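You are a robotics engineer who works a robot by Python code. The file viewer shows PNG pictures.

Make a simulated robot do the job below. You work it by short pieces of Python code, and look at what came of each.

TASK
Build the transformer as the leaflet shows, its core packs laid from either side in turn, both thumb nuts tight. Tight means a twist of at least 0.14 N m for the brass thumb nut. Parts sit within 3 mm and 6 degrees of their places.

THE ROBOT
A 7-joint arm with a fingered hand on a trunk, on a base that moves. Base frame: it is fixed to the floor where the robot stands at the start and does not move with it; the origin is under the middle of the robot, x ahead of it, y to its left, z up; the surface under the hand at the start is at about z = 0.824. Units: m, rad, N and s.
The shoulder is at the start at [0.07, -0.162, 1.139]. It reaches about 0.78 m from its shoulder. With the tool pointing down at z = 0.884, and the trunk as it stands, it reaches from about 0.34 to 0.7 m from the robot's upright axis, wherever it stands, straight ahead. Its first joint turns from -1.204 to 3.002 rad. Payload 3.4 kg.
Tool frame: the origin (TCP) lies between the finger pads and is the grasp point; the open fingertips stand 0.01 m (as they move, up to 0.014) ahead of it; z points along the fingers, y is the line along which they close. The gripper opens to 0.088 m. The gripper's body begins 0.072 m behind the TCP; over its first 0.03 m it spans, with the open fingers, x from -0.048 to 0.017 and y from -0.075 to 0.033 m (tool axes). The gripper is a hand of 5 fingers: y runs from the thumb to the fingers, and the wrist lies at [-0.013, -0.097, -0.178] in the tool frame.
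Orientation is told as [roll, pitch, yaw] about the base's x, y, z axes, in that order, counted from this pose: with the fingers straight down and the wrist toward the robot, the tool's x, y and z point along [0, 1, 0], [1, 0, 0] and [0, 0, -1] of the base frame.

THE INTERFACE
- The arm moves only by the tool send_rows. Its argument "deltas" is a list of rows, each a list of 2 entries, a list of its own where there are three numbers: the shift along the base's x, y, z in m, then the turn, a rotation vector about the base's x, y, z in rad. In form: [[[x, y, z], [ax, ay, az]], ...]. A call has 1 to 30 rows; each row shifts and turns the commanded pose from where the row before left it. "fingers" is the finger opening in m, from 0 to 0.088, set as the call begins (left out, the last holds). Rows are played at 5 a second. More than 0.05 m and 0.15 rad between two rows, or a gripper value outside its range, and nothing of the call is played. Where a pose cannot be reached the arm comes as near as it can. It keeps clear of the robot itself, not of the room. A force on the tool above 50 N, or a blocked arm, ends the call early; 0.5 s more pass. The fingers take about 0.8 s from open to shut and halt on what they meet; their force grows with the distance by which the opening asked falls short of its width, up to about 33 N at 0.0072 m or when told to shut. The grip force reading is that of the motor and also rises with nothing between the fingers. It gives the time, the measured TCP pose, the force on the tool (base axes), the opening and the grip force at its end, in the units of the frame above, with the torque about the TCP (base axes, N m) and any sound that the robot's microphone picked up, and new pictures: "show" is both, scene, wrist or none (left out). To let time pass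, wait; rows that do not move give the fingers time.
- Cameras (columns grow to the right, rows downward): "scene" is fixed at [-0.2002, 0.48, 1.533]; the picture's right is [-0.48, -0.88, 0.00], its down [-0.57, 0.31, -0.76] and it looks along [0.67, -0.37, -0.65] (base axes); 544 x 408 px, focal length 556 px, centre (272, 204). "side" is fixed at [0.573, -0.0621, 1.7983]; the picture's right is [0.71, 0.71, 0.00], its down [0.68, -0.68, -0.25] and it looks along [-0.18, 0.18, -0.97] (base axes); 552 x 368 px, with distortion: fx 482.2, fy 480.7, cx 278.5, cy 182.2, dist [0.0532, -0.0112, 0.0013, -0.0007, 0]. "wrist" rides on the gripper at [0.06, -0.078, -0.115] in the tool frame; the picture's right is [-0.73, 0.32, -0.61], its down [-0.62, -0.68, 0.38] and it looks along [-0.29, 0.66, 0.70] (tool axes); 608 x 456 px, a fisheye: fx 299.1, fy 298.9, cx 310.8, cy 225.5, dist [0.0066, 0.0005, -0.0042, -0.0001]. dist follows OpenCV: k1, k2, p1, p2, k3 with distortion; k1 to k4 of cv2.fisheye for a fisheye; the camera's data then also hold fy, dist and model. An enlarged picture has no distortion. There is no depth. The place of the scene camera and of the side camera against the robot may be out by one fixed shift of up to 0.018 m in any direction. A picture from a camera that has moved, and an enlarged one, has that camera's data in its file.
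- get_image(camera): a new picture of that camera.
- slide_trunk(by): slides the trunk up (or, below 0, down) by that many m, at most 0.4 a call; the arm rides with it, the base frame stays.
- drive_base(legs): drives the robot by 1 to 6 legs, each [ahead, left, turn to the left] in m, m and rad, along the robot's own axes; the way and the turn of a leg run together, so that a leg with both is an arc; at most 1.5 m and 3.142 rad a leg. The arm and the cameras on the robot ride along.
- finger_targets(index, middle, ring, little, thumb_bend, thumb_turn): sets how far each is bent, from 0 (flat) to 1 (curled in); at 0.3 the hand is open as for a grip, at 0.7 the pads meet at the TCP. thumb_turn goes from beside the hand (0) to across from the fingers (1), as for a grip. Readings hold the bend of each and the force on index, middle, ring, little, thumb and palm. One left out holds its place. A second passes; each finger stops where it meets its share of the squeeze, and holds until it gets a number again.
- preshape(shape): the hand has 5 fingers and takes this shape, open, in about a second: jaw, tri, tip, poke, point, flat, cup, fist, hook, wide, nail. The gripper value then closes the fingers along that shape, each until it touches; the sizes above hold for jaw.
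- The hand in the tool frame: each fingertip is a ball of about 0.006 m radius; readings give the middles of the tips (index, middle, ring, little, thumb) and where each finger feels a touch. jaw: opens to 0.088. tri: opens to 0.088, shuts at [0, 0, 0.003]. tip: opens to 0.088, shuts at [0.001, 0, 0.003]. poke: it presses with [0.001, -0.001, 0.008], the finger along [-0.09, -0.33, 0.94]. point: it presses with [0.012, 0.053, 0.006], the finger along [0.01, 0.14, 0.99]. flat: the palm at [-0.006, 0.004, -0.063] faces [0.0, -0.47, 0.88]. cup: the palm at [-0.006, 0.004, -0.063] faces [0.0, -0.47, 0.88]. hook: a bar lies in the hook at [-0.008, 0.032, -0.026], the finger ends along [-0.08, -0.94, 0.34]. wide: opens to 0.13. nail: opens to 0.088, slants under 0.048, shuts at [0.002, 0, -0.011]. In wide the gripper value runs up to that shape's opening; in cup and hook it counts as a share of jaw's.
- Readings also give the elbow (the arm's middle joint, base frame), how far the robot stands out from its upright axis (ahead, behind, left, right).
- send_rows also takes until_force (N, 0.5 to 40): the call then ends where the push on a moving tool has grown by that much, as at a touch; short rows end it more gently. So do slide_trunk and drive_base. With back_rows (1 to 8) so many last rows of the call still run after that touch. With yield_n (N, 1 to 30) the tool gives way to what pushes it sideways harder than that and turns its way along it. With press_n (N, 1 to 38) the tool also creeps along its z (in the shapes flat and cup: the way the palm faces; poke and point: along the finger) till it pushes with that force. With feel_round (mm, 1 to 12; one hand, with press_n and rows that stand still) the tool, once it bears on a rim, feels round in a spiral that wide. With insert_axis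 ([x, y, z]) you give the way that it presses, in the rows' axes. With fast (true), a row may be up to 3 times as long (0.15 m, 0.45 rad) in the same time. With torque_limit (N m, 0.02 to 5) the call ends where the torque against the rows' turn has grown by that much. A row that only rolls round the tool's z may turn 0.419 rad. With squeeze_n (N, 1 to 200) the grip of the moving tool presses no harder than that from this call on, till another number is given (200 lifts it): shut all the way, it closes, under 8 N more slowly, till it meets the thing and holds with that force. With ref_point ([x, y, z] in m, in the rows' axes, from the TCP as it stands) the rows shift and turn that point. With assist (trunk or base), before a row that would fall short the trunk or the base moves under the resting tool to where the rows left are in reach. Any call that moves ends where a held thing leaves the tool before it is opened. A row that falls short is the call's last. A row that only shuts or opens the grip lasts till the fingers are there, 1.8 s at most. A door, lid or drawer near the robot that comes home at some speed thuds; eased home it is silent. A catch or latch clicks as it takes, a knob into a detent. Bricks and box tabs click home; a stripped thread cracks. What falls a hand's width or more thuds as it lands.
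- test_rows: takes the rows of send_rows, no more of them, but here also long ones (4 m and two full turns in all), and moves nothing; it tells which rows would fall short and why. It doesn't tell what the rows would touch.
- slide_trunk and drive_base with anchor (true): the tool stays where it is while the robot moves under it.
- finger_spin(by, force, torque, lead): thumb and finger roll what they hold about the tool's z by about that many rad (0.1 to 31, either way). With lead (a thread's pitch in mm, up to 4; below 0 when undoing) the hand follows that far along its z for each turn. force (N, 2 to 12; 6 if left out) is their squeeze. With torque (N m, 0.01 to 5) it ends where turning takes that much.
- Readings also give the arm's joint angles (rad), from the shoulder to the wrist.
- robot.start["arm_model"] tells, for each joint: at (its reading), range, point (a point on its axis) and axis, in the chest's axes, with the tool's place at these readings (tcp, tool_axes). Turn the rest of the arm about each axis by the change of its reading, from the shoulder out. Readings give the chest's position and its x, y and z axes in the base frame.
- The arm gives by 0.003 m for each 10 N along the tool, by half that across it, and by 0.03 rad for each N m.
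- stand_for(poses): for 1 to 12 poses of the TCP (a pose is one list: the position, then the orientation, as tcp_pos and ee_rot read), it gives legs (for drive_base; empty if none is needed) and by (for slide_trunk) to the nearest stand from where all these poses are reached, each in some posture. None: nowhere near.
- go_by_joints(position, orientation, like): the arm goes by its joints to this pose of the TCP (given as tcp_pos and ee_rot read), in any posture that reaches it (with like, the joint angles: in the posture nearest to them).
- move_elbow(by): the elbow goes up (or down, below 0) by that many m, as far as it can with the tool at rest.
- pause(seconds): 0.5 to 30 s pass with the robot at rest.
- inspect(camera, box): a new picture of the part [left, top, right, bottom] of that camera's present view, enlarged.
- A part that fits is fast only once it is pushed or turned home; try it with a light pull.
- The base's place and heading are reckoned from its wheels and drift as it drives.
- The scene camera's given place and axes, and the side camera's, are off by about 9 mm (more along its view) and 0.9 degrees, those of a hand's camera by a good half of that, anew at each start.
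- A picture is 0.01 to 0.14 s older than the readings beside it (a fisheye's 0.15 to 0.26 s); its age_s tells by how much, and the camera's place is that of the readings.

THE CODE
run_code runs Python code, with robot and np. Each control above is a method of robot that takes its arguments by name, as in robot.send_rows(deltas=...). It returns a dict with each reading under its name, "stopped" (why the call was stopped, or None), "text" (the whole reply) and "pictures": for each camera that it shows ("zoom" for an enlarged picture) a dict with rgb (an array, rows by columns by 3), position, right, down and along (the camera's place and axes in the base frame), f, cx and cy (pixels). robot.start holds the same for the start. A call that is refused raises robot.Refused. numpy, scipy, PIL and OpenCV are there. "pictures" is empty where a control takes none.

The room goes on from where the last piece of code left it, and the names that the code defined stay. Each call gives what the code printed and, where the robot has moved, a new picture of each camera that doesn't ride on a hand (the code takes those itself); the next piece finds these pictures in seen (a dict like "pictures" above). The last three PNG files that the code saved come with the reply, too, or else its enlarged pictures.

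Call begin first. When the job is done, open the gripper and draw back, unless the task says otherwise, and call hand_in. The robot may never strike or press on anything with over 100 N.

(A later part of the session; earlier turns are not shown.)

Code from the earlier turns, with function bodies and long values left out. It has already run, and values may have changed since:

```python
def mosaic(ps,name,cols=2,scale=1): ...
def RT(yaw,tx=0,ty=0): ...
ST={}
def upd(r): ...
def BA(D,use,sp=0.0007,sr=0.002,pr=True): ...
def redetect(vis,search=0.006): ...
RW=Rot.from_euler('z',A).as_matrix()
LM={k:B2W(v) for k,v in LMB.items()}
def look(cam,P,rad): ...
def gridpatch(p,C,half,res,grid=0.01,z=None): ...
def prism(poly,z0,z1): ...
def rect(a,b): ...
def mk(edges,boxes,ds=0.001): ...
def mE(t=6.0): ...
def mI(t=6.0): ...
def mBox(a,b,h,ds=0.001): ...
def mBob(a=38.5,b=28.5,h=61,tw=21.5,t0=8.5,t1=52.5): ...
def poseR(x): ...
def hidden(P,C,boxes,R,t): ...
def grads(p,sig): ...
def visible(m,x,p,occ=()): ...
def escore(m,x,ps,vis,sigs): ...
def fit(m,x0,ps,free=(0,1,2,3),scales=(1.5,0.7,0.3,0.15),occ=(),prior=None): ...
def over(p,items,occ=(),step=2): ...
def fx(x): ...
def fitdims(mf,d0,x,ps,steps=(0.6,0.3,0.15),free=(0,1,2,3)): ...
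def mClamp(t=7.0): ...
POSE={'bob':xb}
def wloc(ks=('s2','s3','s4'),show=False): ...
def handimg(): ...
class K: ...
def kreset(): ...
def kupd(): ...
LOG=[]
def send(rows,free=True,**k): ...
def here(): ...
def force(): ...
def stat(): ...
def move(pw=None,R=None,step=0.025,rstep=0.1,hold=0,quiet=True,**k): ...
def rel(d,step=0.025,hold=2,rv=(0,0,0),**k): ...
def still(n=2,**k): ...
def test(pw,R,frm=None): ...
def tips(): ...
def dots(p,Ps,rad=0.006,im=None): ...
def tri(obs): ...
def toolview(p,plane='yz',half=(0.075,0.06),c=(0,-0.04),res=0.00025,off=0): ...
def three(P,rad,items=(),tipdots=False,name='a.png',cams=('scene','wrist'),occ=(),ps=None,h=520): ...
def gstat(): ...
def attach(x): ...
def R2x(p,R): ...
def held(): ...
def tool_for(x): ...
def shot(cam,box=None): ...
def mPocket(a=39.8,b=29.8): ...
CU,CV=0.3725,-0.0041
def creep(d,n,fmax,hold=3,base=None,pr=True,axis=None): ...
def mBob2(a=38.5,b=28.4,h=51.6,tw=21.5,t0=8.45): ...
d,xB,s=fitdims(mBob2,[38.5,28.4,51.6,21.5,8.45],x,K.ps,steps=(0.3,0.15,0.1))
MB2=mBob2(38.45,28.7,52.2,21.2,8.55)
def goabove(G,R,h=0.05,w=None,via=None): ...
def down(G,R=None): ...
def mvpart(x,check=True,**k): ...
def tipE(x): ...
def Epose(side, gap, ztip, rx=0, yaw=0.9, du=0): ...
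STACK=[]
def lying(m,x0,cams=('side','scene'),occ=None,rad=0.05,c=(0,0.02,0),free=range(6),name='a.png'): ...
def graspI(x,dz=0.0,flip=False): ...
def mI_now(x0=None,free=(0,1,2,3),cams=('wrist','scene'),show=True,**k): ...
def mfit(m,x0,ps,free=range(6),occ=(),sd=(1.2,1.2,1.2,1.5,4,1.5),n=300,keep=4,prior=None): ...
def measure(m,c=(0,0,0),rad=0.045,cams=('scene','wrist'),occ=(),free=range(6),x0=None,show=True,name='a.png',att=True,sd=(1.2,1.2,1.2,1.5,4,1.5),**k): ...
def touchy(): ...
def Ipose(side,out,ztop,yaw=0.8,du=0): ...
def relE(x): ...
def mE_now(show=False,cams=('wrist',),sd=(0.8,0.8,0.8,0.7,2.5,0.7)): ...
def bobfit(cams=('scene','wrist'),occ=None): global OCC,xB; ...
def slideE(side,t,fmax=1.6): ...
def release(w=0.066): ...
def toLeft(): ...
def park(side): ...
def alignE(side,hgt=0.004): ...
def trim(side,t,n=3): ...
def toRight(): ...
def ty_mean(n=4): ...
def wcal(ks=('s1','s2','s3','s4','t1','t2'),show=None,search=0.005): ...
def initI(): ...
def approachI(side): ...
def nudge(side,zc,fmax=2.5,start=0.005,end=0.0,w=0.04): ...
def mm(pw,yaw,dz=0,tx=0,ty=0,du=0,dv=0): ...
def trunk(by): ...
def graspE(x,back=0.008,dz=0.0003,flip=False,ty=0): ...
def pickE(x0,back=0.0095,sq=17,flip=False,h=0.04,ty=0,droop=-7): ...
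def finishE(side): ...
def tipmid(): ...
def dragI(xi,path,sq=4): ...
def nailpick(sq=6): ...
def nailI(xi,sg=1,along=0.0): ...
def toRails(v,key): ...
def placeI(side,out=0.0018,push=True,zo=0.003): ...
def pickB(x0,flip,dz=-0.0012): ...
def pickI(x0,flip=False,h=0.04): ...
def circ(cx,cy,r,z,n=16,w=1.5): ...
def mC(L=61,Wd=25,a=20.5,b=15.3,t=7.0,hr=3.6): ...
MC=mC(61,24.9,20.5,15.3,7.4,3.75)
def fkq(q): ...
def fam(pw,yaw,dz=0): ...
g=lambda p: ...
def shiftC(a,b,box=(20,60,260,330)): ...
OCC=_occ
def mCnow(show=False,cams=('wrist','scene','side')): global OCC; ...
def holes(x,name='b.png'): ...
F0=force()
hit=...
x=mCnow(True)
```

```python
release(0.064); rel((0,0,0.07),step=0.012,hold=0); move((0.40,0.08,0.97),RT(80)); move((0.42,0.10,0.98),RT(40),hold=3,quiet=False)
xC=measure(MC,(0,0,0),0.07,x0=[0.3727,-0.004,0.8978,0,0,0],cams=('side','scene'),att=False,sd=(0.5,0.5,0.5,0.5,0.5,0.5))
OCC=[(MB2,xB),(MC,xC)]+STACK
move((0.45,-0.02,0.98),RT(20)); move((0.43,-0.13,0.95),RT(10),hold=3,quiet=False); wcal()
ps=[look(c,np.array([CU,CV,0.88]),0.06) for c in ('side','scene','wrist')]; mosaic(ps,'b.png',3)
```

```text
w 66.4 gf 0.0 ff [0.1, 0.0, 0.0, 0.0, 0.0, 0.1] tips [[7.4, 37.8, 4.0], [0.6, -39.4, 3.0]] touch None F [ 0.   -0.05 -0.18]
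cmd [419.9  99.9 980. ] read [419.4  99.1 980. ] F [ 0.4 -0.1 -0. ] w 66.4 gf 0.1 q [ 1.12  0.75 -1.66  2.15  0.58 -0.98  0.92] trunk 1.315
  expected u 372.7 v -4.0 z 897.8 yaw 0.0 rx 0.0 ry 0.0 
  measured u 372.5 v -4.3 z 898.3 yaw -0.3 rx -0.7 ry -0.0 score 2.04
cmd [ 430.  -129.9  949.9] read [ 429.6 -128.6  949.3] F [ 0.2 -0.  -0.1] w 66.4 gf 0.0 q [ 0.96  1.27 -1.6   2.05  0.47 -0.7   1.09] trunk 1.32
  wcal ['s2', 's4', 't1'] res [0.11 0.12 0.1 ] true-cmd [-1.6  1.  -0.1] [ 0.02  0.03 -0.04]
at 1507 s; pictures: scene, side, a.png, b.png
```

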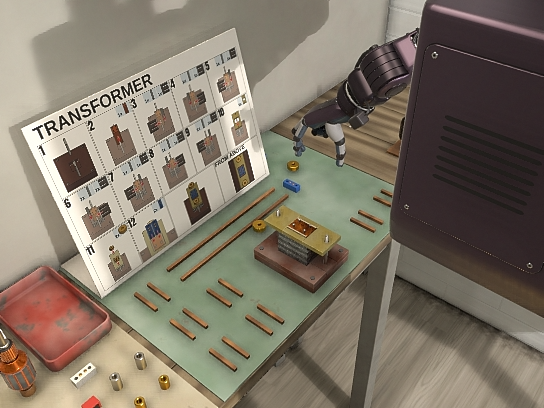

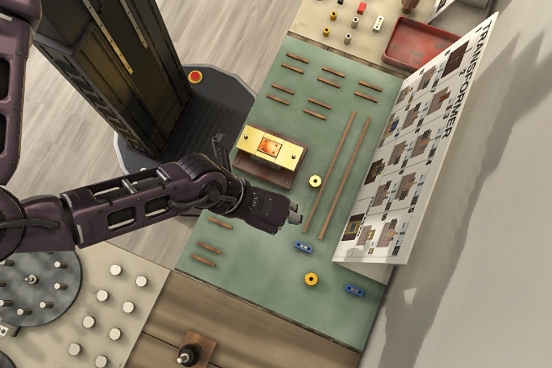

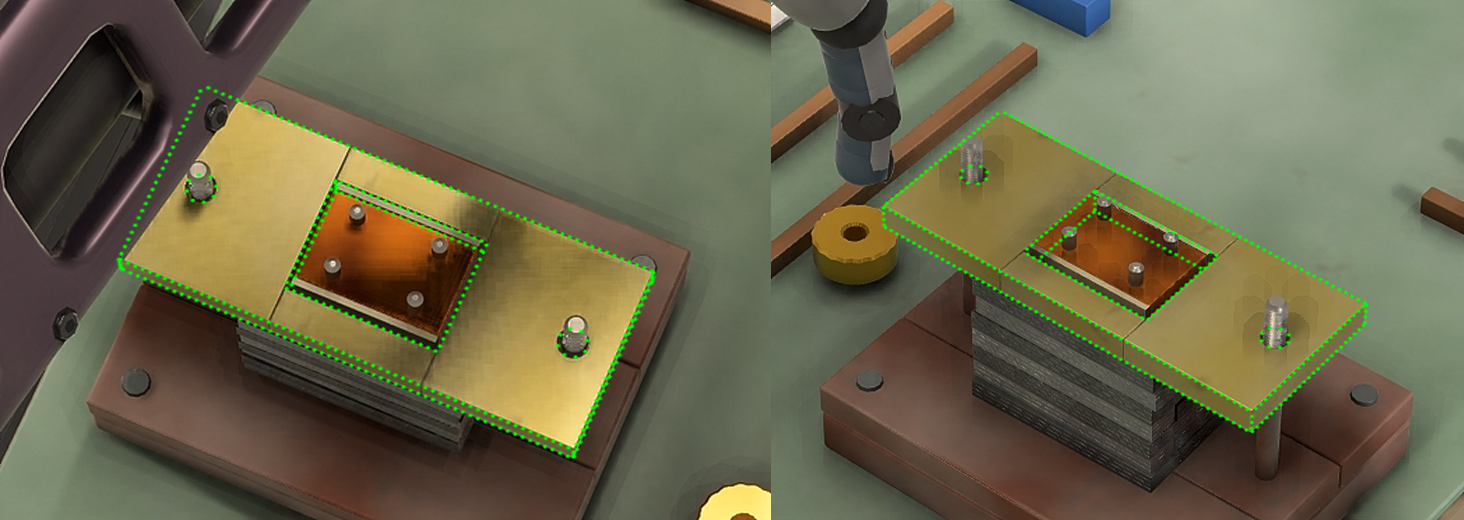

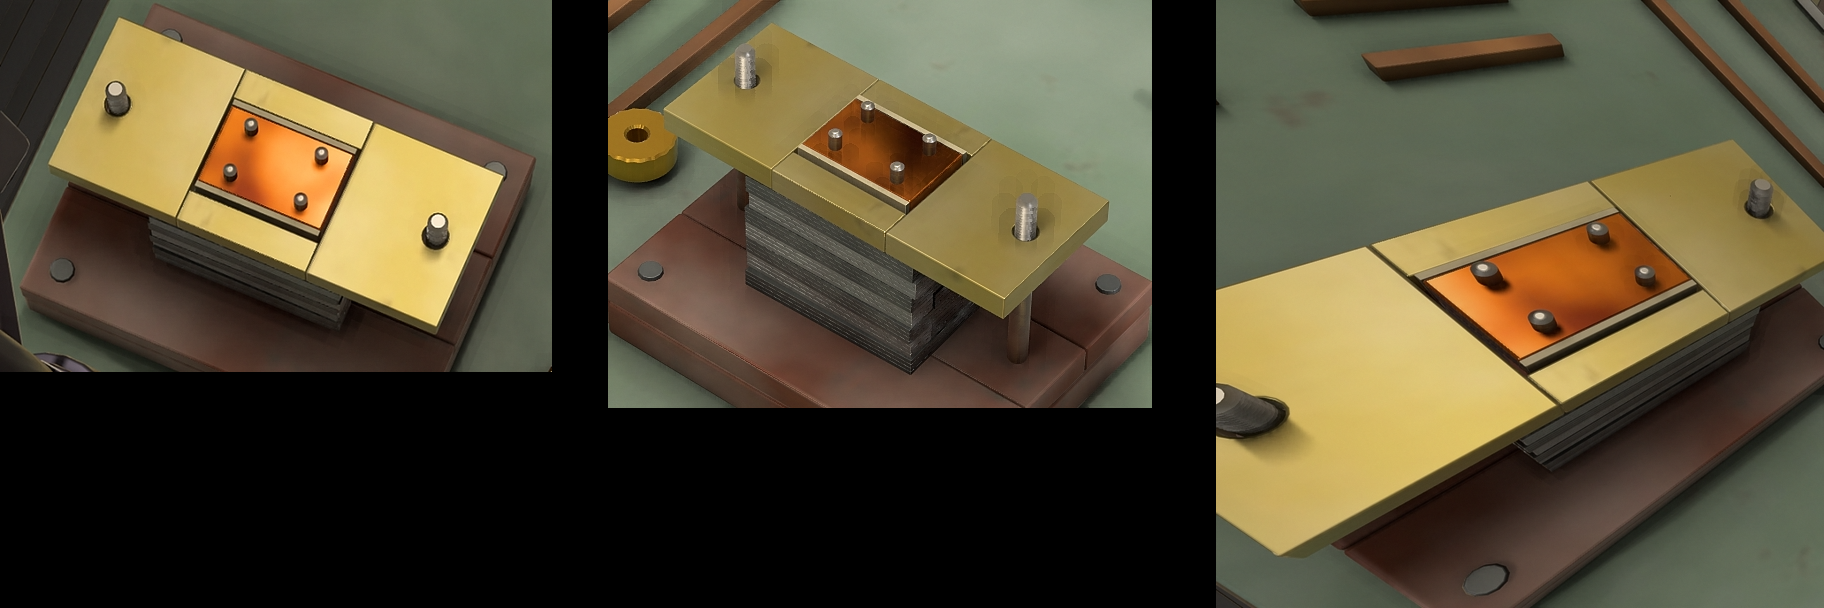

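```python
def mN(r=12.5,h=12.5,hr=3.3):
    e=circ(0,0,r,0,24,1.0)+circ(0,0,hr,0,12,1.5)+circ(0,0,r,-h,24,0.6)
    a=r*0.97; bx=[[(-a*np.cos(t),-a*np.sin(t),-h),(a*np.cos(t),a*np.sin(t),0)] for t in np.radians([15,30,45,60,75])]
    return mk(e,bx,0.0008)
x0=np.r_[LM['n1'],0,0,0]
ps=[look(c,x0[:3]-[0,0,0.005],0.02) for c in ('side','scene','wrist')]
d,x,s=fitdims(mN,[12.5,12.5,3.3],x0,ps,free=(0,1,2)); print(d,fx(x),s); three(None,0,[(mN(*d),x)],ps=ps)
ps=[look(c,LM['t2']-[0,0,0.006],0.011) for c in ('scene','wrist')]; three(None,0,[],ps=ps,name='b.png',h=600)
print([mm((0.477,-0.0156,0.837),y) for y in (0,30,60,90,120)],[mm((0.5428,-0.199,0.837),y,dz) for y in (0,30,60) for dz in (0,-0.05)])
print([[mm(LM[k]+[0,0,0.0],y) for y in (-30,0,30,60,90,120,150,180)] for k in('t1','t2')])
```

```text
[12.5 12.5  3.6] u 477.2 v -15.7 z 837.3 yaw 0.0 rx 0.0 ry 0.0 1.745629769580557
[0.54, 0.93, 0.96, 0.64, 0.29] [1.05, 0.94, 0.79, 0.93, -9, 0.43]
[[0.07, 0.29, 0.51, 0.67, 0.73, 0.48, 0.27, 0.14], [-0.13, 0.04, 0.21, 0.34, 0.5, 0.58, 0.39, 0.26]]
at 1507 s; pictures: a.png, b.png
```

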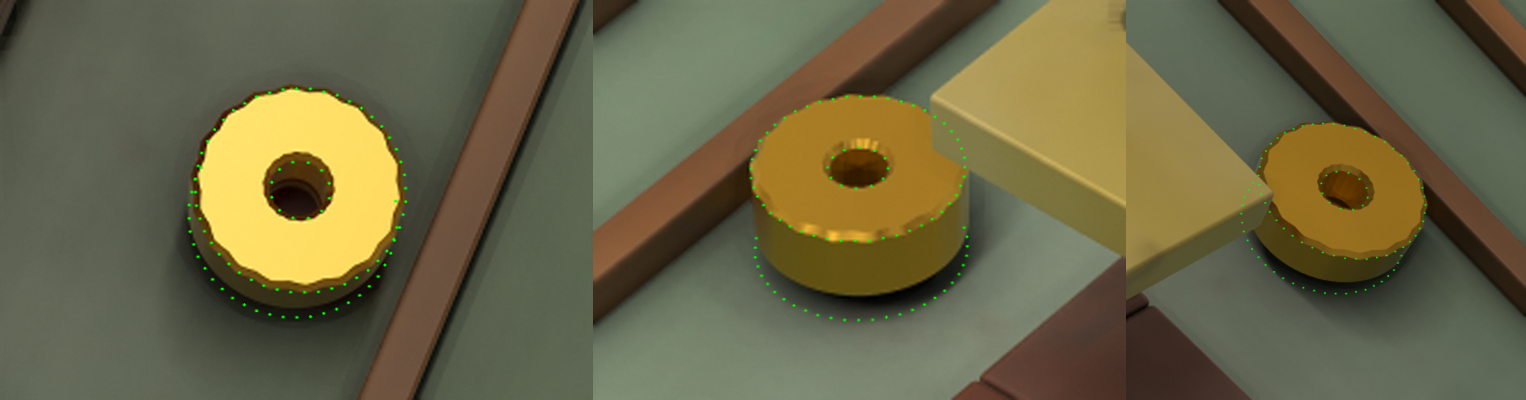

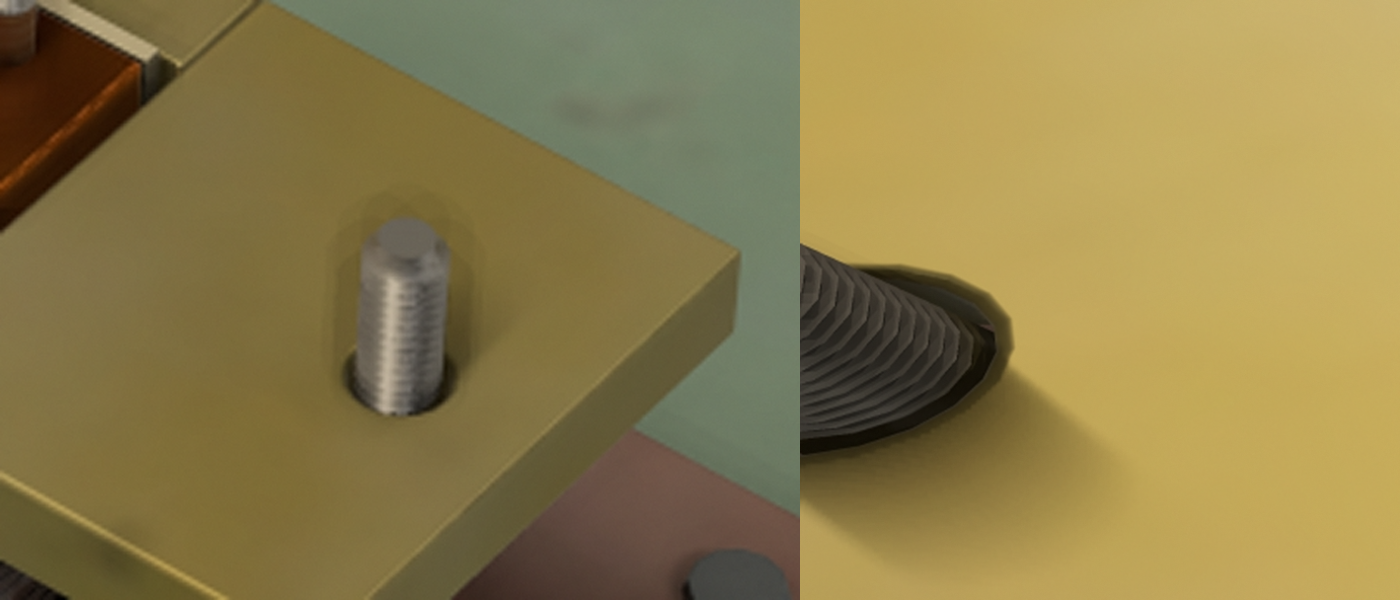

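```python
def mN(r=12.5,h=9.0,hr=4.1,rt=11.8):
    e=circ(0,0,rt,0,24,0.8)+circ(0,0,r,-0.8,24,0.8)+circ(0,0,hr,0,12,1.5)+circ(0,0,r,-h,24,0.8)
    a=rt*0.98; bx=[[(-a*np.cos(t),-a*np.sin(t),-h),(a*np.cos(t),a*np.sin(t),-0.05)] for t in np.radians([8,20,32,45,58,70,82])]
    return mk(e,bx,0.0008)
x0=np.r_[0.4772,-0.0157,0.8380,0,0,0]
move((0.477,-0.03,0.975),RT(30)); move((0.46,0.03,0.975),RT(90),hold=0); upd(robot.preshape(shape='tip')); still(4,fingers=0.038)
goabove(x0[:3],RT(90),0.12); goabove(x0[:3],RT(90),0.03); still(3); stat(); wcal()
ps=[look(c,x0[:3]-[0,0,0.005],0.02) for c in ('scene','wrist')]
d,x,s=fitdims(mN,[12.5,9,4.1,11.8],x0,ps,free=(0,1,2),steps=(0.3,0.15)); print(d,fx(x),s); three(None,0,[(mN(*d),x)],ps=ps)
```

```text
cmd [477.  -15.5 868. ] read [474.8 -14.1 868. ] F [-0.   0.1 -0.1] w 38.9 gf 0.1 q [ 1.03  0.7  -1.66  1.23  2.07 -0.79 -1.47] trunk 1.321
  wcal ['s2', 's4', 't1'] res [0.04 0.03 0.04] true-cmd [-1.2  1.3 -0.1] [ 0.01 -0.04 -0.03]
[12.5  9.3  4.1 11.8] u 476.9 v -15.5 z 838.4 yaw 0.0 rx 0.0 ry 0.0 1.557667223943092
at 1517 s; pictures: scene, side, a.png
```

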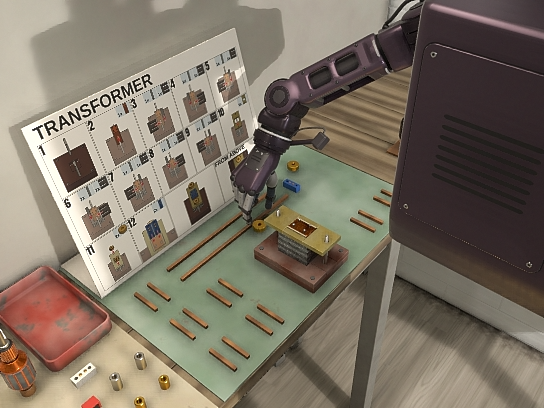

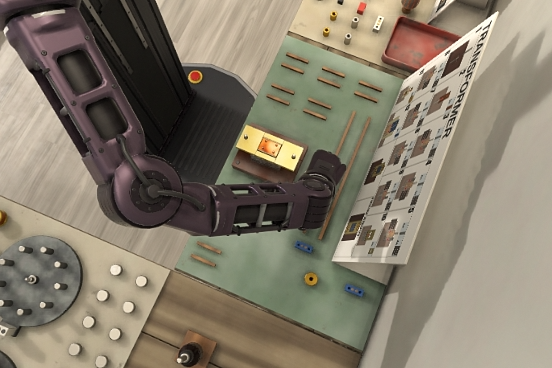

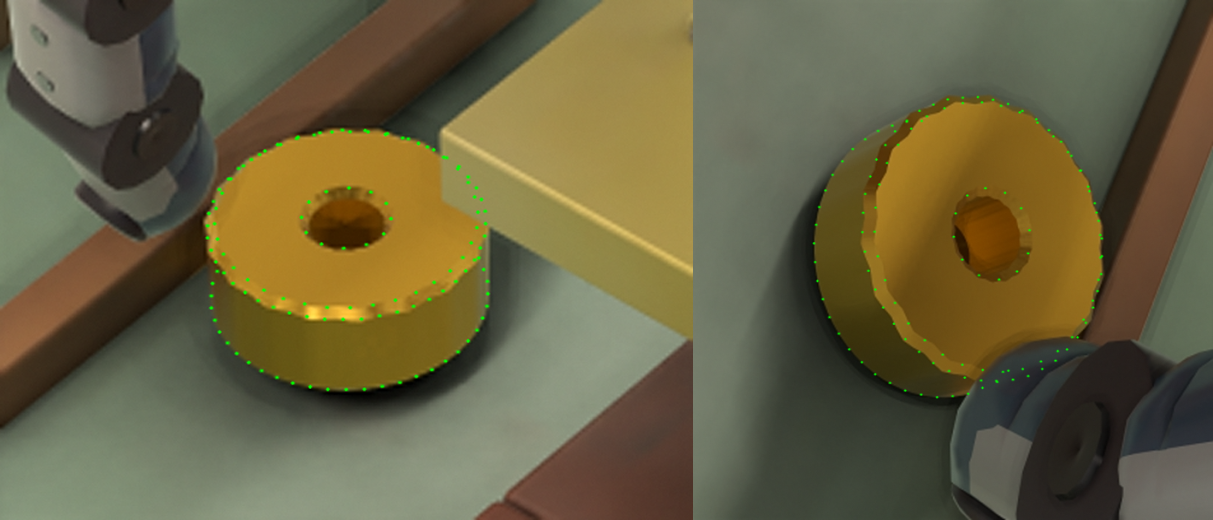

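```python
MN=mN(12.5,9.3,4.1,11.8); POSE['n1']=x.copy()
def relN(x0):
    K.dct=None; p=look('wrist',x0[:3]-[0,0,0.004],0.022); x,s=mfit(MN,x0,[p],free=(0,1,2),sd=(0.8,0.8,0.5,1,1,1),n=120,keep=2); K.ps=[p]
    h=(RW.T@K.R).T@(x[:3]-here()); print('  nut in tool',(h*1e3).round(1),'score',round(s,2)); return x,h
def pickN(x0,R):
    G=x0[:3]-[0,0,0.0017]; goabove(G,R,0.03); down(G)
    for i in range(2):
        x,h=relN(x0); e=h-[0.0003,0,-0.0017]; e[2]*=0.5
        if np.abs(e).max()<0.0005: break
        rel((RW.T@K.R)@np.clip(e,-0.002,0.002),hold=3); x0=x
    still(3,fingers=0.032); still(6,fingers=0.0,squeeze_n=7)
    if ST['stopped']: still(4,fingers=0.0,squeeze_n=7)
    gstat(); attach(x); rel((0,0,0.018),step=0.003,hold=4); gstat()
    K.dct=None; x=measure(MN,(0,0,-0.004),0.022,cams=('wrist',),free=(0,1,2,4,5),sd=(0.7,0.7,0.7,1,2,2)); print(K.hp); return x
x=pickN(POSE['n1'],RT(90))
```

```text
cmd [476.8 -15.6 836.8] read [475.9 -16.8 837.2] F [ 0.1  0.2 -0.2] w 38.9 gf 0.0 q [ 0.96  0.64 -1.62  1.08  2.1  -0.81 -1.58] trunk 1.321
  nut in tool [-0.1  2.1 -1.6] score 2.04
  nut in tool [ 0.2 -0.7 -2.7] score 2.04
w 19.1 gf 7.0 ff [5.8, 0.0, 0.0, 0.1, 5.6, 0.1] tips [[0.4, 15.2, 4.8], [0.6, -16.9, 2.0]] touch [[0.0013, 0.0115, 0.0042], None, None, None, [-0.001, -0.0118, 0.0028]] F [-0.06  0.03  0.21]
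w 19.5 gf 7.4 ff [6.1, 0.0, 0.1, 0.1, 6.0, 0.0] tips [[0.3, 16.1, 4.2], [1.4, -17.9, 1.8]] touch [[0.0014, 0.013, 0.004], None, None, None, [0.0, -0.0122, 0.0019]] F [ 0.09 -0.   -0.33]
  expected u 476.9 v -14.6 z 857.4 yaw 0.0 rx 0.0 ry 0.0 
  measured u 476.5 v -14.4 z 857.0 yaw 0.0 rx -1.8 ry 0.2 score 1.53
[ 0.0007  0.0003 -0.0018]
at 1528 s; pictures: scene, side, a.png
```

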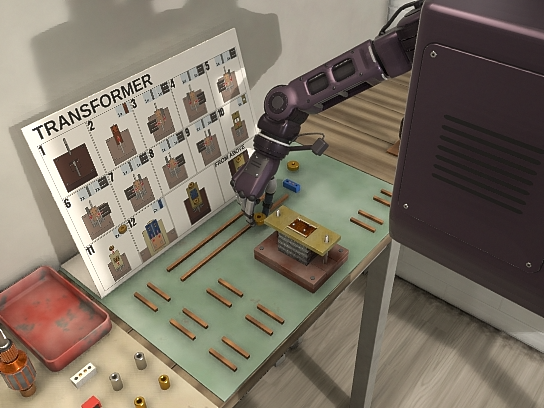

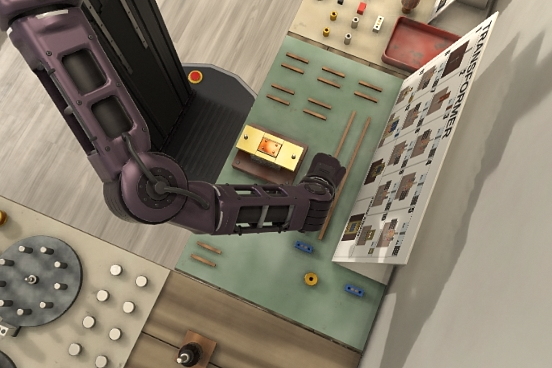

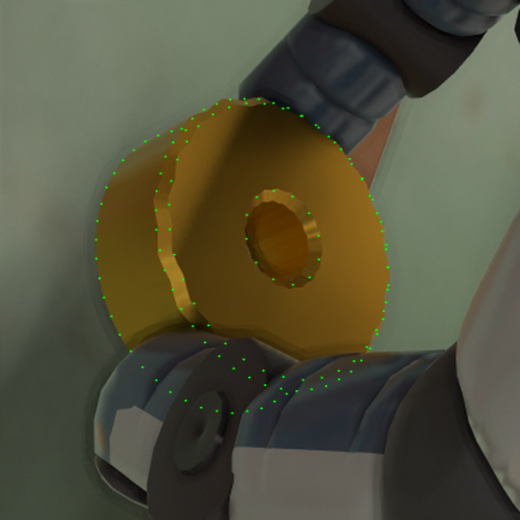

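```python
def nutnow(k,show=True,name='a.png'):
    wcal(ks=[q for q in('s1','s2','s3','s4','t1','t2') if q!=k])
    x=measure(MN,(0,0,-0.008),0.022,cams=('wrist','scene'),free=(0,1,2,4,5),sd=(0.6,0.6,0.6,1,1.5,1.5),show=show,name=name)
    print('  hub bottom - stud tip',((x[:3]+poseR(x)@[0,0,-0.0134]-LM[k])*1e3).round(1),'hp',(K.hp*1e3).round(1)); return x
rel((0,0,0.085),step=0.012,hold=0); mvpart([LM['t1'][0],LM['t1'][1],0.940,0],step=0.012); mvpart([LM['t1'][0],LM['t1'][1],0.928,0],step=0.004,hold=4,quiet=False); gstat()
x=nutnow('t1')
```

```text
cmd [423.4  -4.2 926.3] read [423.7  -4.  927.4] F [-0.3 -0.1 -0.3] w 22.5 gf 6.6 q [ 1.17  0.91 -1.77  1.67  1.95 -0.68 -1.19] trunk 1.319
w 22.5 gf 6.6 ff [6.1, 0.0, 0.0, 0.0, 6.2, 0.1] tips [[0.8, 15.1, 3.4], [1.4, -17.9, 1.8]] touch [[0.0008, 0.0111, 0.0032], None, None, None, [-0.0006, -0.0129, 0.0022]] F [-0.31 -0.11 -0.31]
  wcal ['s2', 's4', 't2'] res [0.14 0.07 0.19] true-cmd [1.  0.5 0.3] [-0.08  0.1  -0.16]
  expected u 422.8 v -4.0 z 928.1 yaw -0.0 rx -0.0 ry 0.0 
  measured u 423.9 v -4.5 z 928.9 yaw -0.0 rx 2.9 ry 1.0 score 1.54
  hub bottom - stud tip [1.  0.2 4.3] hp [-0.5 -0.2 -2.6]
at 1533 s; pictures: scene, side, a.png
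```

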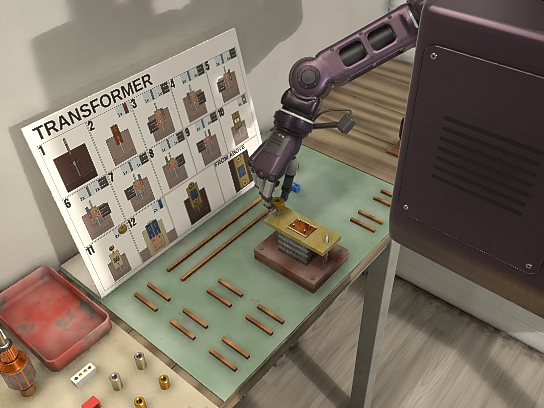

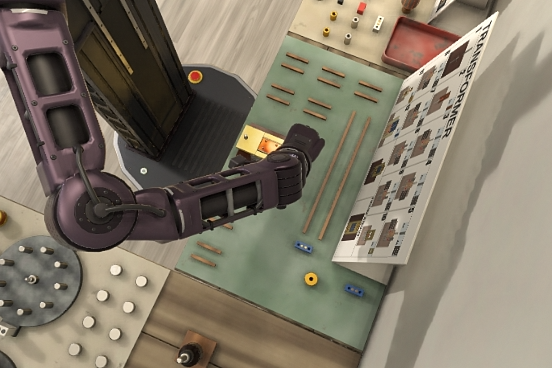

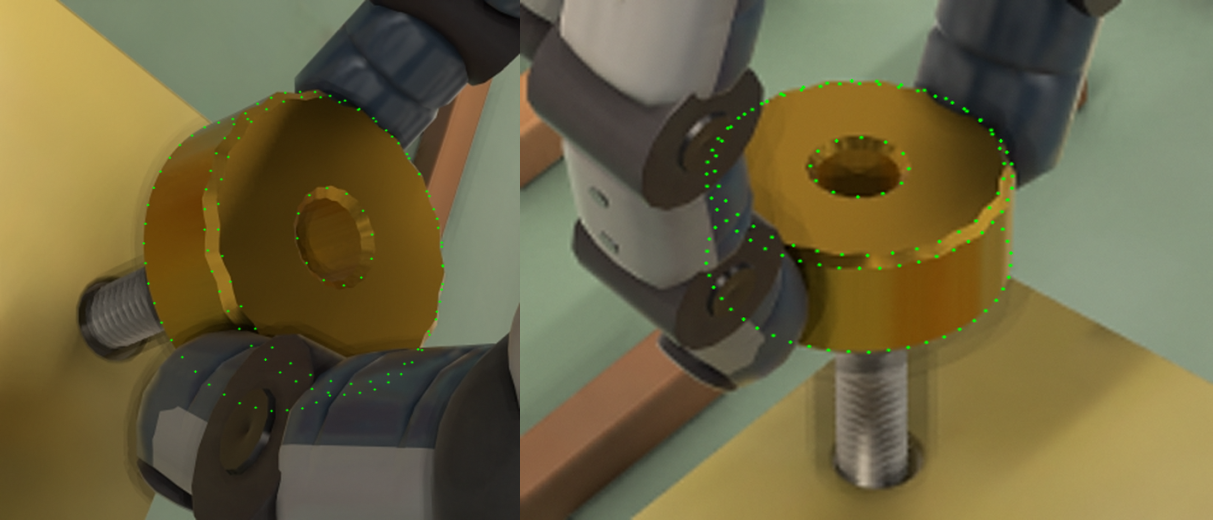

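```python
def alignN(k,dz,R=None):
    if R is not None: move(None,R,hold=0)
    x=held(); b=x[:3]+poseR(x)@[0,0,-0.0134]; rel(LM[k]+[0,0,dz]-b,step=0.002,hold=4)
alignN('t1',0.0015,RT(90)); x=nutnow('t1',False); alignN('t1',0.0008); F0=force()
hit=creep((0,0,-0.0007),9,2.0,hold=3,base=F0); gstat(); print(ST['moment']); x=nutnow('t1')
```

```text
wcal ['s2', 's4', 't2'] res [0.13 0.1  0.05] true-cmd [ 0.4 -0.3 -1.1] [-0.01  0.01 -0.09]
  expected u 423.0 v -4.2 z 926.2 yaw -0.0 rx 1.1 ry 1.2 
  measured u 422.3 v -5.1 z 924.9 yaw -0.0 rx 1.0 ry 1.1 score 1.52
  hub bottom - stud tip [-0.7 -0.8  0.3] hp [ 0.2 -1.  -1.3]
    [423.3  -3.3 923.4] dF [-0.1  0.5  0.1] ff [5.9, 5.9]
    [423.3  -3.3 922.7] dF [ 0.4 -0.1 -0.4] ff [5.8, 5.9]
    [423.3  -3.3 922. ] dF [-0.1  0.2  0.1] ff [5.8, 5.8]
    [423.3  -3.3 921.3] dF [-0.3 -0.2  0.3] ff [5.8, 5.8]
    [423.3  -3.3 920.6] dF [-0.5  0.   0.1] ff [5.6, 5.4]
    [423.3  -3.3 919.9] dF [0.  0.1 0.1] ff [5.6, 5.6]
    [423.3  -3.3 919.2] dF [-0.4  0.4  0.1] ff [5.7, 5.9]
    [423.3  -3.3 918.5] dF [-0.  -0.4 -0. ] ff [5.8, 5.9]
    [423.3  -3.3 917.8] dF [-0.2 -0.4  0.4] ff [5.7, 6.0]
w 20.9 gf 6.5 ff [5.7, 0.0, 0.0, 0.1, 6.0, 0.0] tips [[-0.6, 15.3, 2.4], [0.4, -17.6, 3.0]] touch [[0.0007, 0.0114, 0.0029], None, None, None, [-0.0007, -0.0134, 0.0016]] F [-0.1  -0.41 -0.11]
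[-0.04, 0.01, 0.04]
  wcal ['s2', 's4', 't2'] res [0.09 0.09 0.1 ] true-cmd [-0.3  0.1  0.2] [-0.02  0.02 -0.07]
  expected u 423.0 v -4.3 z 919.1 yaw -0.0 rx 1.0 ry 1.1 
  measured u 422.9 v -3.4 z 920.0 yaw -0.0 rx -0.3 ry 1.2 score 1.47
  hub bottom - stud tip [-0.1  0.5 -4.6] hp [ 0.3 -0.1 -2.3]
at 1544 s; pictures: scene, side, a.png
```

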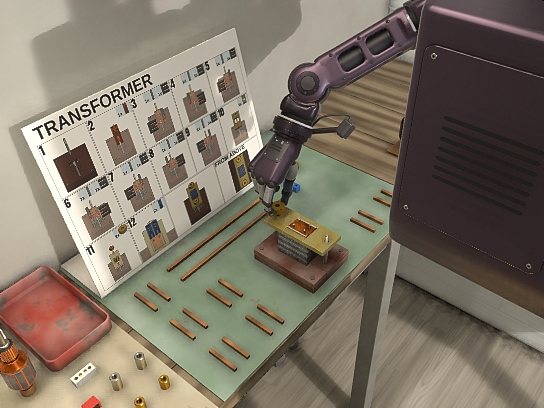

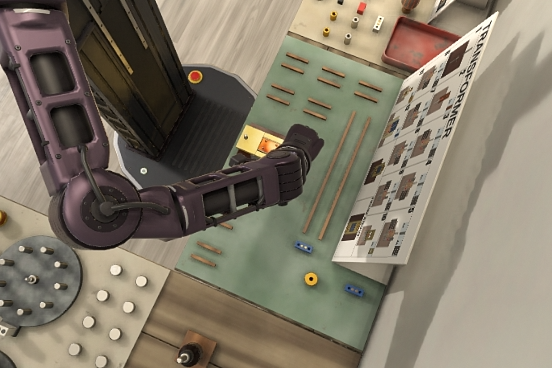

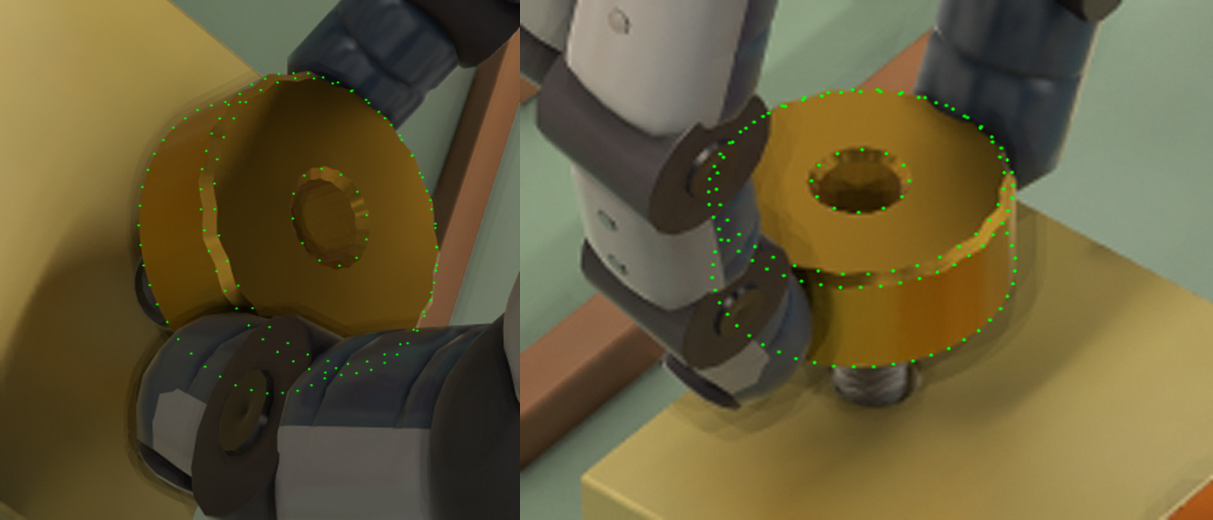

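```python
hit=creep((0,0,-0.0007),13,1.5,hold=3,base=F0); gstat(); print(hit,ST['moment']); x=nutnow('t1')
```

```text
[423.3  -3.3 917.1] dF [-0.  -1.   0.4] ff [5.6, 6.1]
    [423.3  -3.3 916.4] dF [-0.3 -0.2 -0.4] ff [5.6, 6.1]
    [423.3  -3.3 915.7] dF [-0.8 -0.4 -0.4] ff [5.5, 6.0]
    [423.3  -3.3 915. ] dF [-0.2  0.1  0.5] ff [6.0, 6.0]
    [423.3  -3.3 914.3] dF [-0.6  0.7  1.1] ff [6.3, 5.8]
    [423.3  -3.3 913.6] dF [-0.3  0.6  3. ] ff [6.6, 6.0]
w 20.8 gf 6.6 ff [6.6, 0.0, 0.1, 0.1, 6.0, 0.1] tips [[-0.6, 15.3, 2.4], [0.4, -17.6, 3.0]] touch [[0.0004, 0.0126, 0.0031], None, None, None, [-0.0017, -0.0124, 0.0006]] F [-0.17  0.58  2.5 ]
True [-0.01, -0.02, -0.02]
  wcal ['s2', 's4', 't2'] res [0.1  0.09 0.12] true-cmd [-0.  -0.5  0.9] [-0.04 -0.   -0.06]
  expected u 422.9 v -3.4 z 915.8 yaw -0.0 rx -0.3 ry 1.2 
  measured u 422.6 v -4.1 z 917.4 yaw -0.0 rx -0.3 ry 0.0 score 1.48
  hub bottom - stud tip [-0.2 -0.2 -7.3] hp [ 0.7 -0.8 -3.8]
at 1549 s; pictures: scene, side, a.png
```

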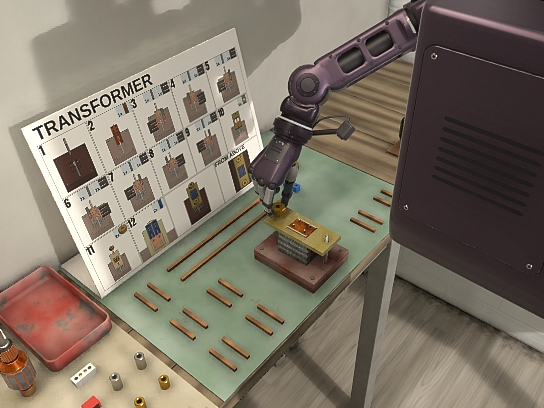

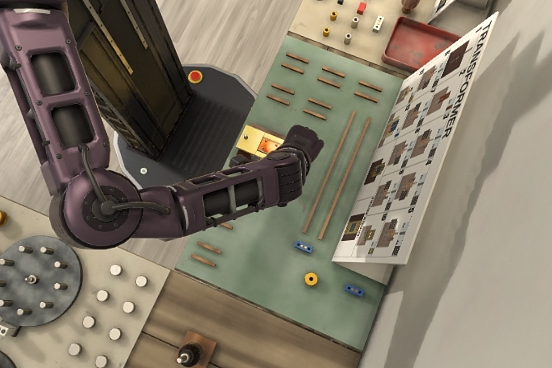

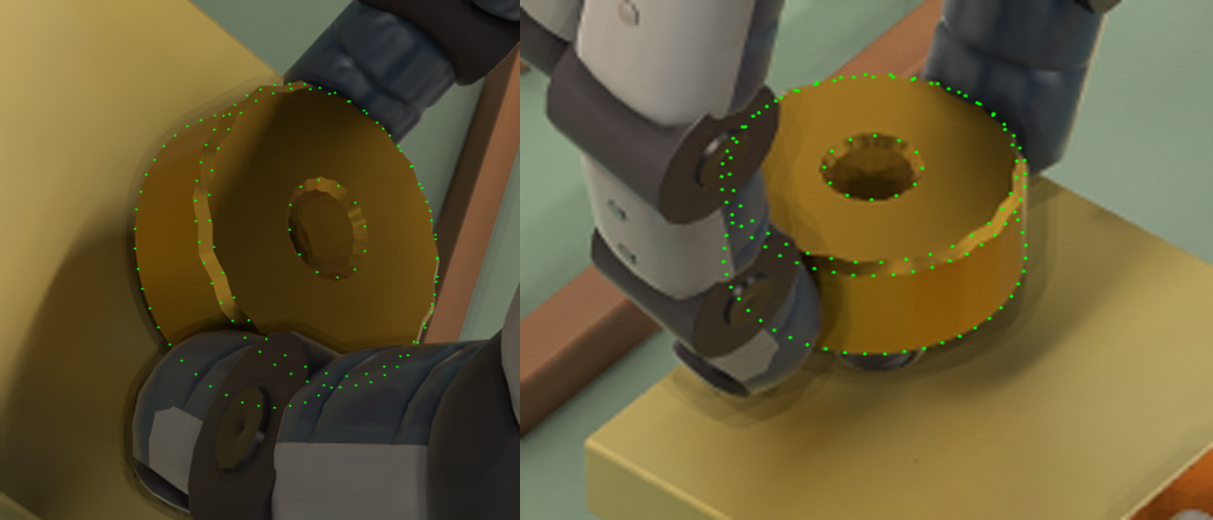

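```python
rel((0,0,0.0006),hold=3,free=False); gstat()
def spin(by,**k):
    r=upd(robot.finger_spin(by=by,**k)); LOG.append(r['text']); kreset()
    known=('time','tcp_pos','ee_rot','wrist_force','moment','grip_width','grasp_force','shape','bend','finger forces','fingertips','joint','elbow','trunk travel','robot x','stands out','chest','touch')
    print([l for l in r['text'].split('\n') if not l.startswith(known)],'t',r.get('time'),'M',r['moment']); stat(); return r
def nutat(k,z0,show=True):
    wcal(ks=[q for q in('s1','s2','s3','s4','t1','t2') if q not in (k,)+tuple(NUTON)])
    x=measure(MN,(0,0,-0.006),0.022,x0=[LM[k][0],LM[k][1],z0,0,0,0],cams=('wrist','scene'),free=(0,1,2,4,5),sd=(0.3,0.3,1.0,1,1,1),show=show,att=False)
    print('  nut top - true tcp',((x[:3]-here()-(K.dc[:3] if K.dct==len(LOG) else 0))*1e3).round(1)); return x
NUTON=[]
r=spin(6.28,force=6,lead=1.0,torque=0.08); gstat(); xn=nutat('t1',0.9164)
```

```text
w 20.8 gf 6.9 ff [6.5, 0.0, 0.0, 0.0, 6.0, 0.1] tips [[-0.6, 15.3, 2.4], [0.4, -17.6, 3.0]] touch [[0.0, 0.0117, 0.0032], None, None, None, [-0.0013, -0.0123, 0.0018]] F [-0.03  0.51  2.2 ]
['fingers rolled: 6.301', 'strokes: 10'] t 1570.7 M [-0.01, -0.01, 0.0]
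cmd [422.8  -4.  913.8] read [422.8  -4.  913.8] F [ 0.9  0.1 -0.1] w 25.5 gf 0.0 q [ 1.15  0.89 -1.78  1.66  1.9  -0.66 -1.16] trunk 1.319
w 25.5 gf 0.0 ff [0.0, 0.0, 0.1, 0.0, 0.0, 0.0] tips [[6.7, 18.1, 2.6], [-6.5, -19.5, 2.3]] touch None F [ 0.89  0.08 -0.1 ]
  wcal ['s2', 's4', 't2'] res [0.07 0.08 0.04] true-cmd [ 0.1  0.1 -0.7] [ 0.   -0.   -0.03]
  expected u 422.7 v -4.0 z 916.4 yaw 0.0 rx 0.0 ry 0.0 
  measured u 422.6 v -4.1 z 916.1 yaw 0.0 rx -0.3 ry 0.0 score 1.68
  nut top - true tcp [-0.3 -0.2  3. ]
at 1571 s; pictures: scene, side, a.png
```

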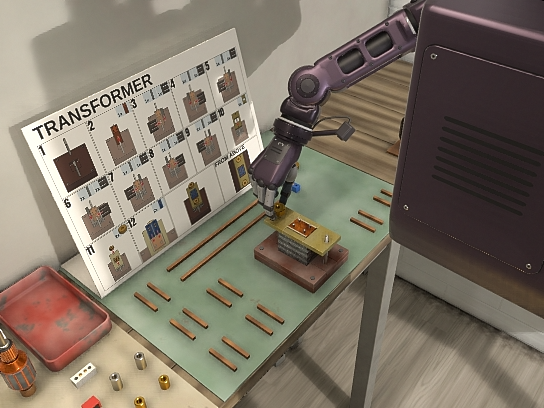

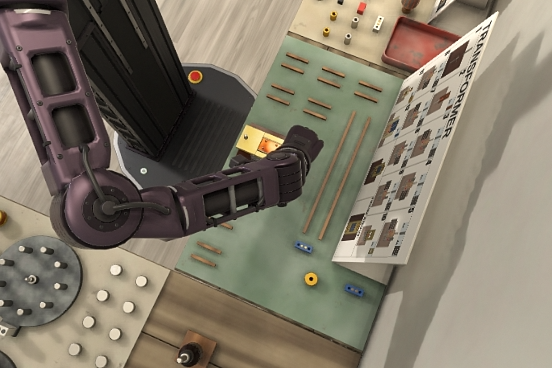

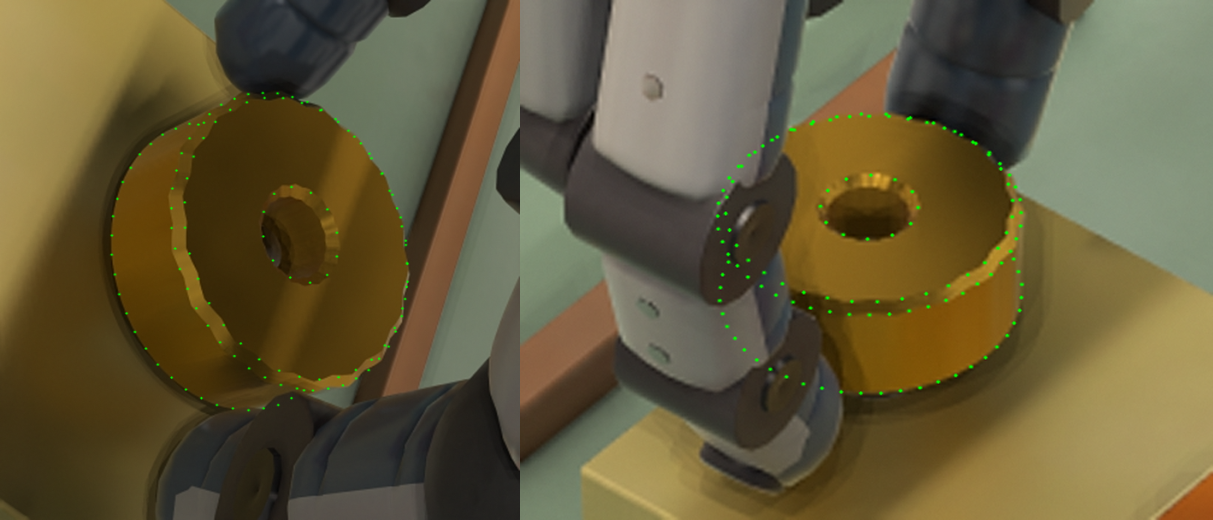

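```python
rel((0,0,0.0008),hold=2)
r=spin(15.7,force=6,lead=1.0,torque=0.06); gstat(); xn=nutat('t1',0.9134)
```

```text
['mean force: [0.44, -0.74, 0.13]', 'fingers rolled: 13.16', 'strokes: 18', 'stopped: the twist at the wrist rose to the torque asked for'] t 1609.9 M [-0.01, 0.0, -0.02]
cmd [422.6  -3.5 912.2] read [422.6  -3.5 912.2] F [ 0.1 -0.8  0.1] w 28.2 gf 0.0 q [ 1.15  0.88 -1.78  1.65  1.9  -0.67 -1.17] trunk 1.319
w 28.2 gf 0.0 ff [0.0, 0.0, 0.0, 0.0, 0.1, 0.0] tips [[-1.0, 21.1, 3.4], [1.0, -20.9, 2.9]] touch None F [ 0.14 -0.85  0.13]
  wcal ['s2', 's4', 't2'] res [0.08 0.1  0.05] true-cmd [ 0.1 -0.2 -0.8] [-0.   -0.01 -0.02]
  expected u 422.7 v -4.0 z 913.4 yaw 0.0 rx 0.0 ry 0.0 
  measured u 422.5 v -4.1 z 913.4 yaw 0.0 rx -0.3 ry -0.2 score 1.67
  nut top - true tcp [-0.2 -0.5  2. ]
at 1610 s; pictures: scene, side, a.png
```

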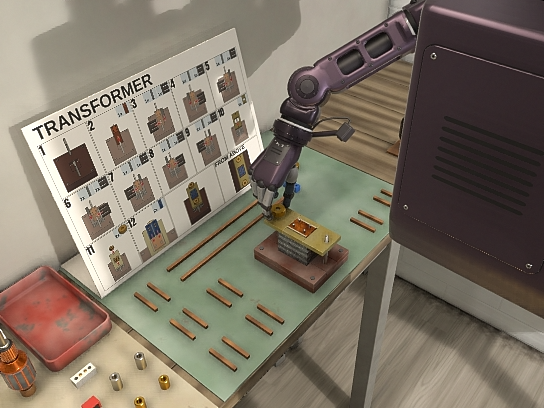

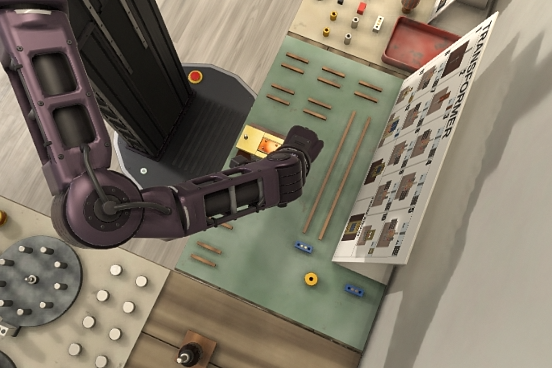

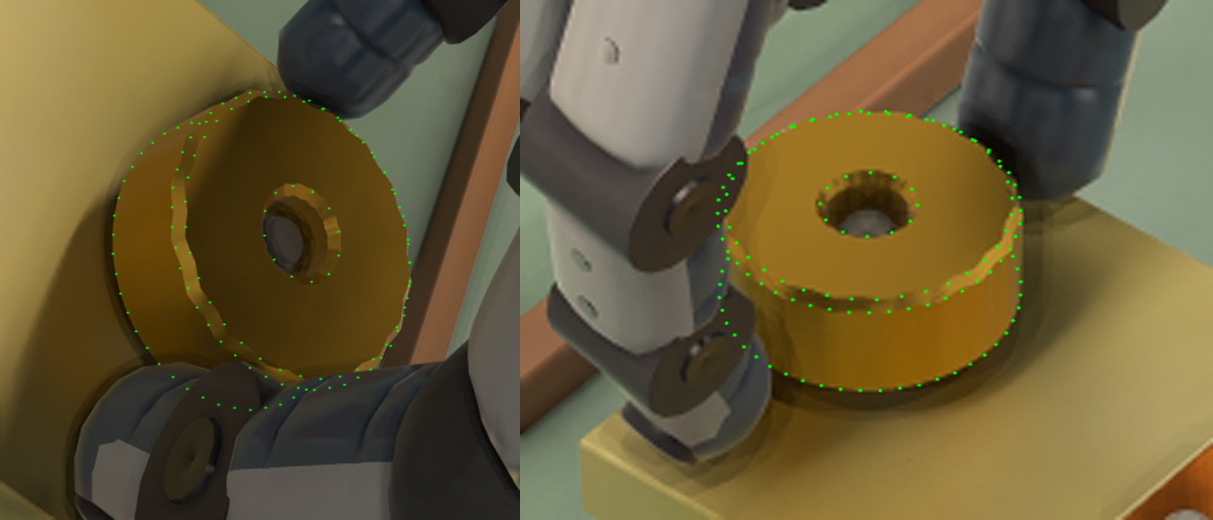

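```python
XN={'t1':xn}; NUTON=['t1']; OCC=[(MB2,xB),(MC,xC),(MN,xn)]+STACK
still(3,fingers=0.038); rel((0,0,0.06),step=0.012,hold=0); move((0.43,0.06,0.975),RT(80)); move((0.44,0.06,0.975),RT(25)); move((0.48,-0.12,0.96),RT(10),hold=1,quiet=False)
x0=np.r_[0.5428,-0.199,0.8384,0,0,0]; x=measure(MN,(0,0,-0.004),0.022,x0=x0,cams=('side','scene'),free=(0,1,2),att=False,sd=(0.6,0.6,0.3,1,1,1),name='b.png'); POSE['n2']=x
goabove(x[:3],RT(0),0.10); stat(); x=pickN(POSE['n2'],RT(0))
```

```text
cmd [ 479.7 -120.   960.1] read [ 478.8 -120.1  960.5] F [ 0.1 -1.1 -0.6] w 35.5 gf 0.0 q [ 1.04  1.16 -1.56  1.91  0.64 -0.72  0.96] trunk 1.32
  expected u 542.8 v -199.0 z 838.4 yaw 0.0 rx 0.0 ry 0.0 
  measured u 543.1 v -199.1 z 838.5 yaw 0.0 rx 0.0 ry 0.0 score 1.91
cmd [ 542.9 -199.2  938.3] read [ 541.8 -199.8  937.5] F [ 0.3 -0.  -1.2] w 35.5 gf 0.0 q [ 1.07  1.07 -1.56  1.48  0.86 -0.58  0.78] trunk 1.32
cmd [ 543.3 -199.1  837. ] read [ 544.2 -199.1  838.1] F [-0.2 -0.2 -0.1] w 35.5 gf 0.0 q [ 0.9   0.86 -1.6   1.12  0.79 -0.33  0.81] trunk 1.32
  nut in tool [ 0.6 -0.7 -2.1] score 1.94
  nut in tool [ 1.   0.7 -1.6] score 1.95
w 18.7 gf 6.8 ff [6.5, 0.0, 0.1, 0.1, 6.6, 0.1] tips [[-0.1, 15.3, 2.8], [0.2, -17.3, 3.4]] touch [[-0.0003, 0.011, 0.0031], None, None, None, [-0.0002, -0.0124, 0.0028]] F [ 0.19 -0.09 -0.12]
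w 18.7 gf 7.1 ff [6.6, 0.0, 0.0, 0.0, 6.5, 0.0] tips [[-0.1, 15.3, 2.8], [0.2, -17.3, 3.4]] touch [[0.0008, 0.0118, 0.003], None, None, None, [0.0001, -0.013, 0.0028]] F [-0.34  0.12 -0.13]
  expected u 543.1 v -198.1 z 856.8 yaw 0.0 rx 0.0 ry 0.0 
  measured u 542.5 v -198.7 z 857.6 yaw 0.0 rx 0.4 ry -1.0 score 1.55
[-0.0004 -0.0005 -0.0024]
at 1631 s; pictures: scene, side, b.png, a.png
```

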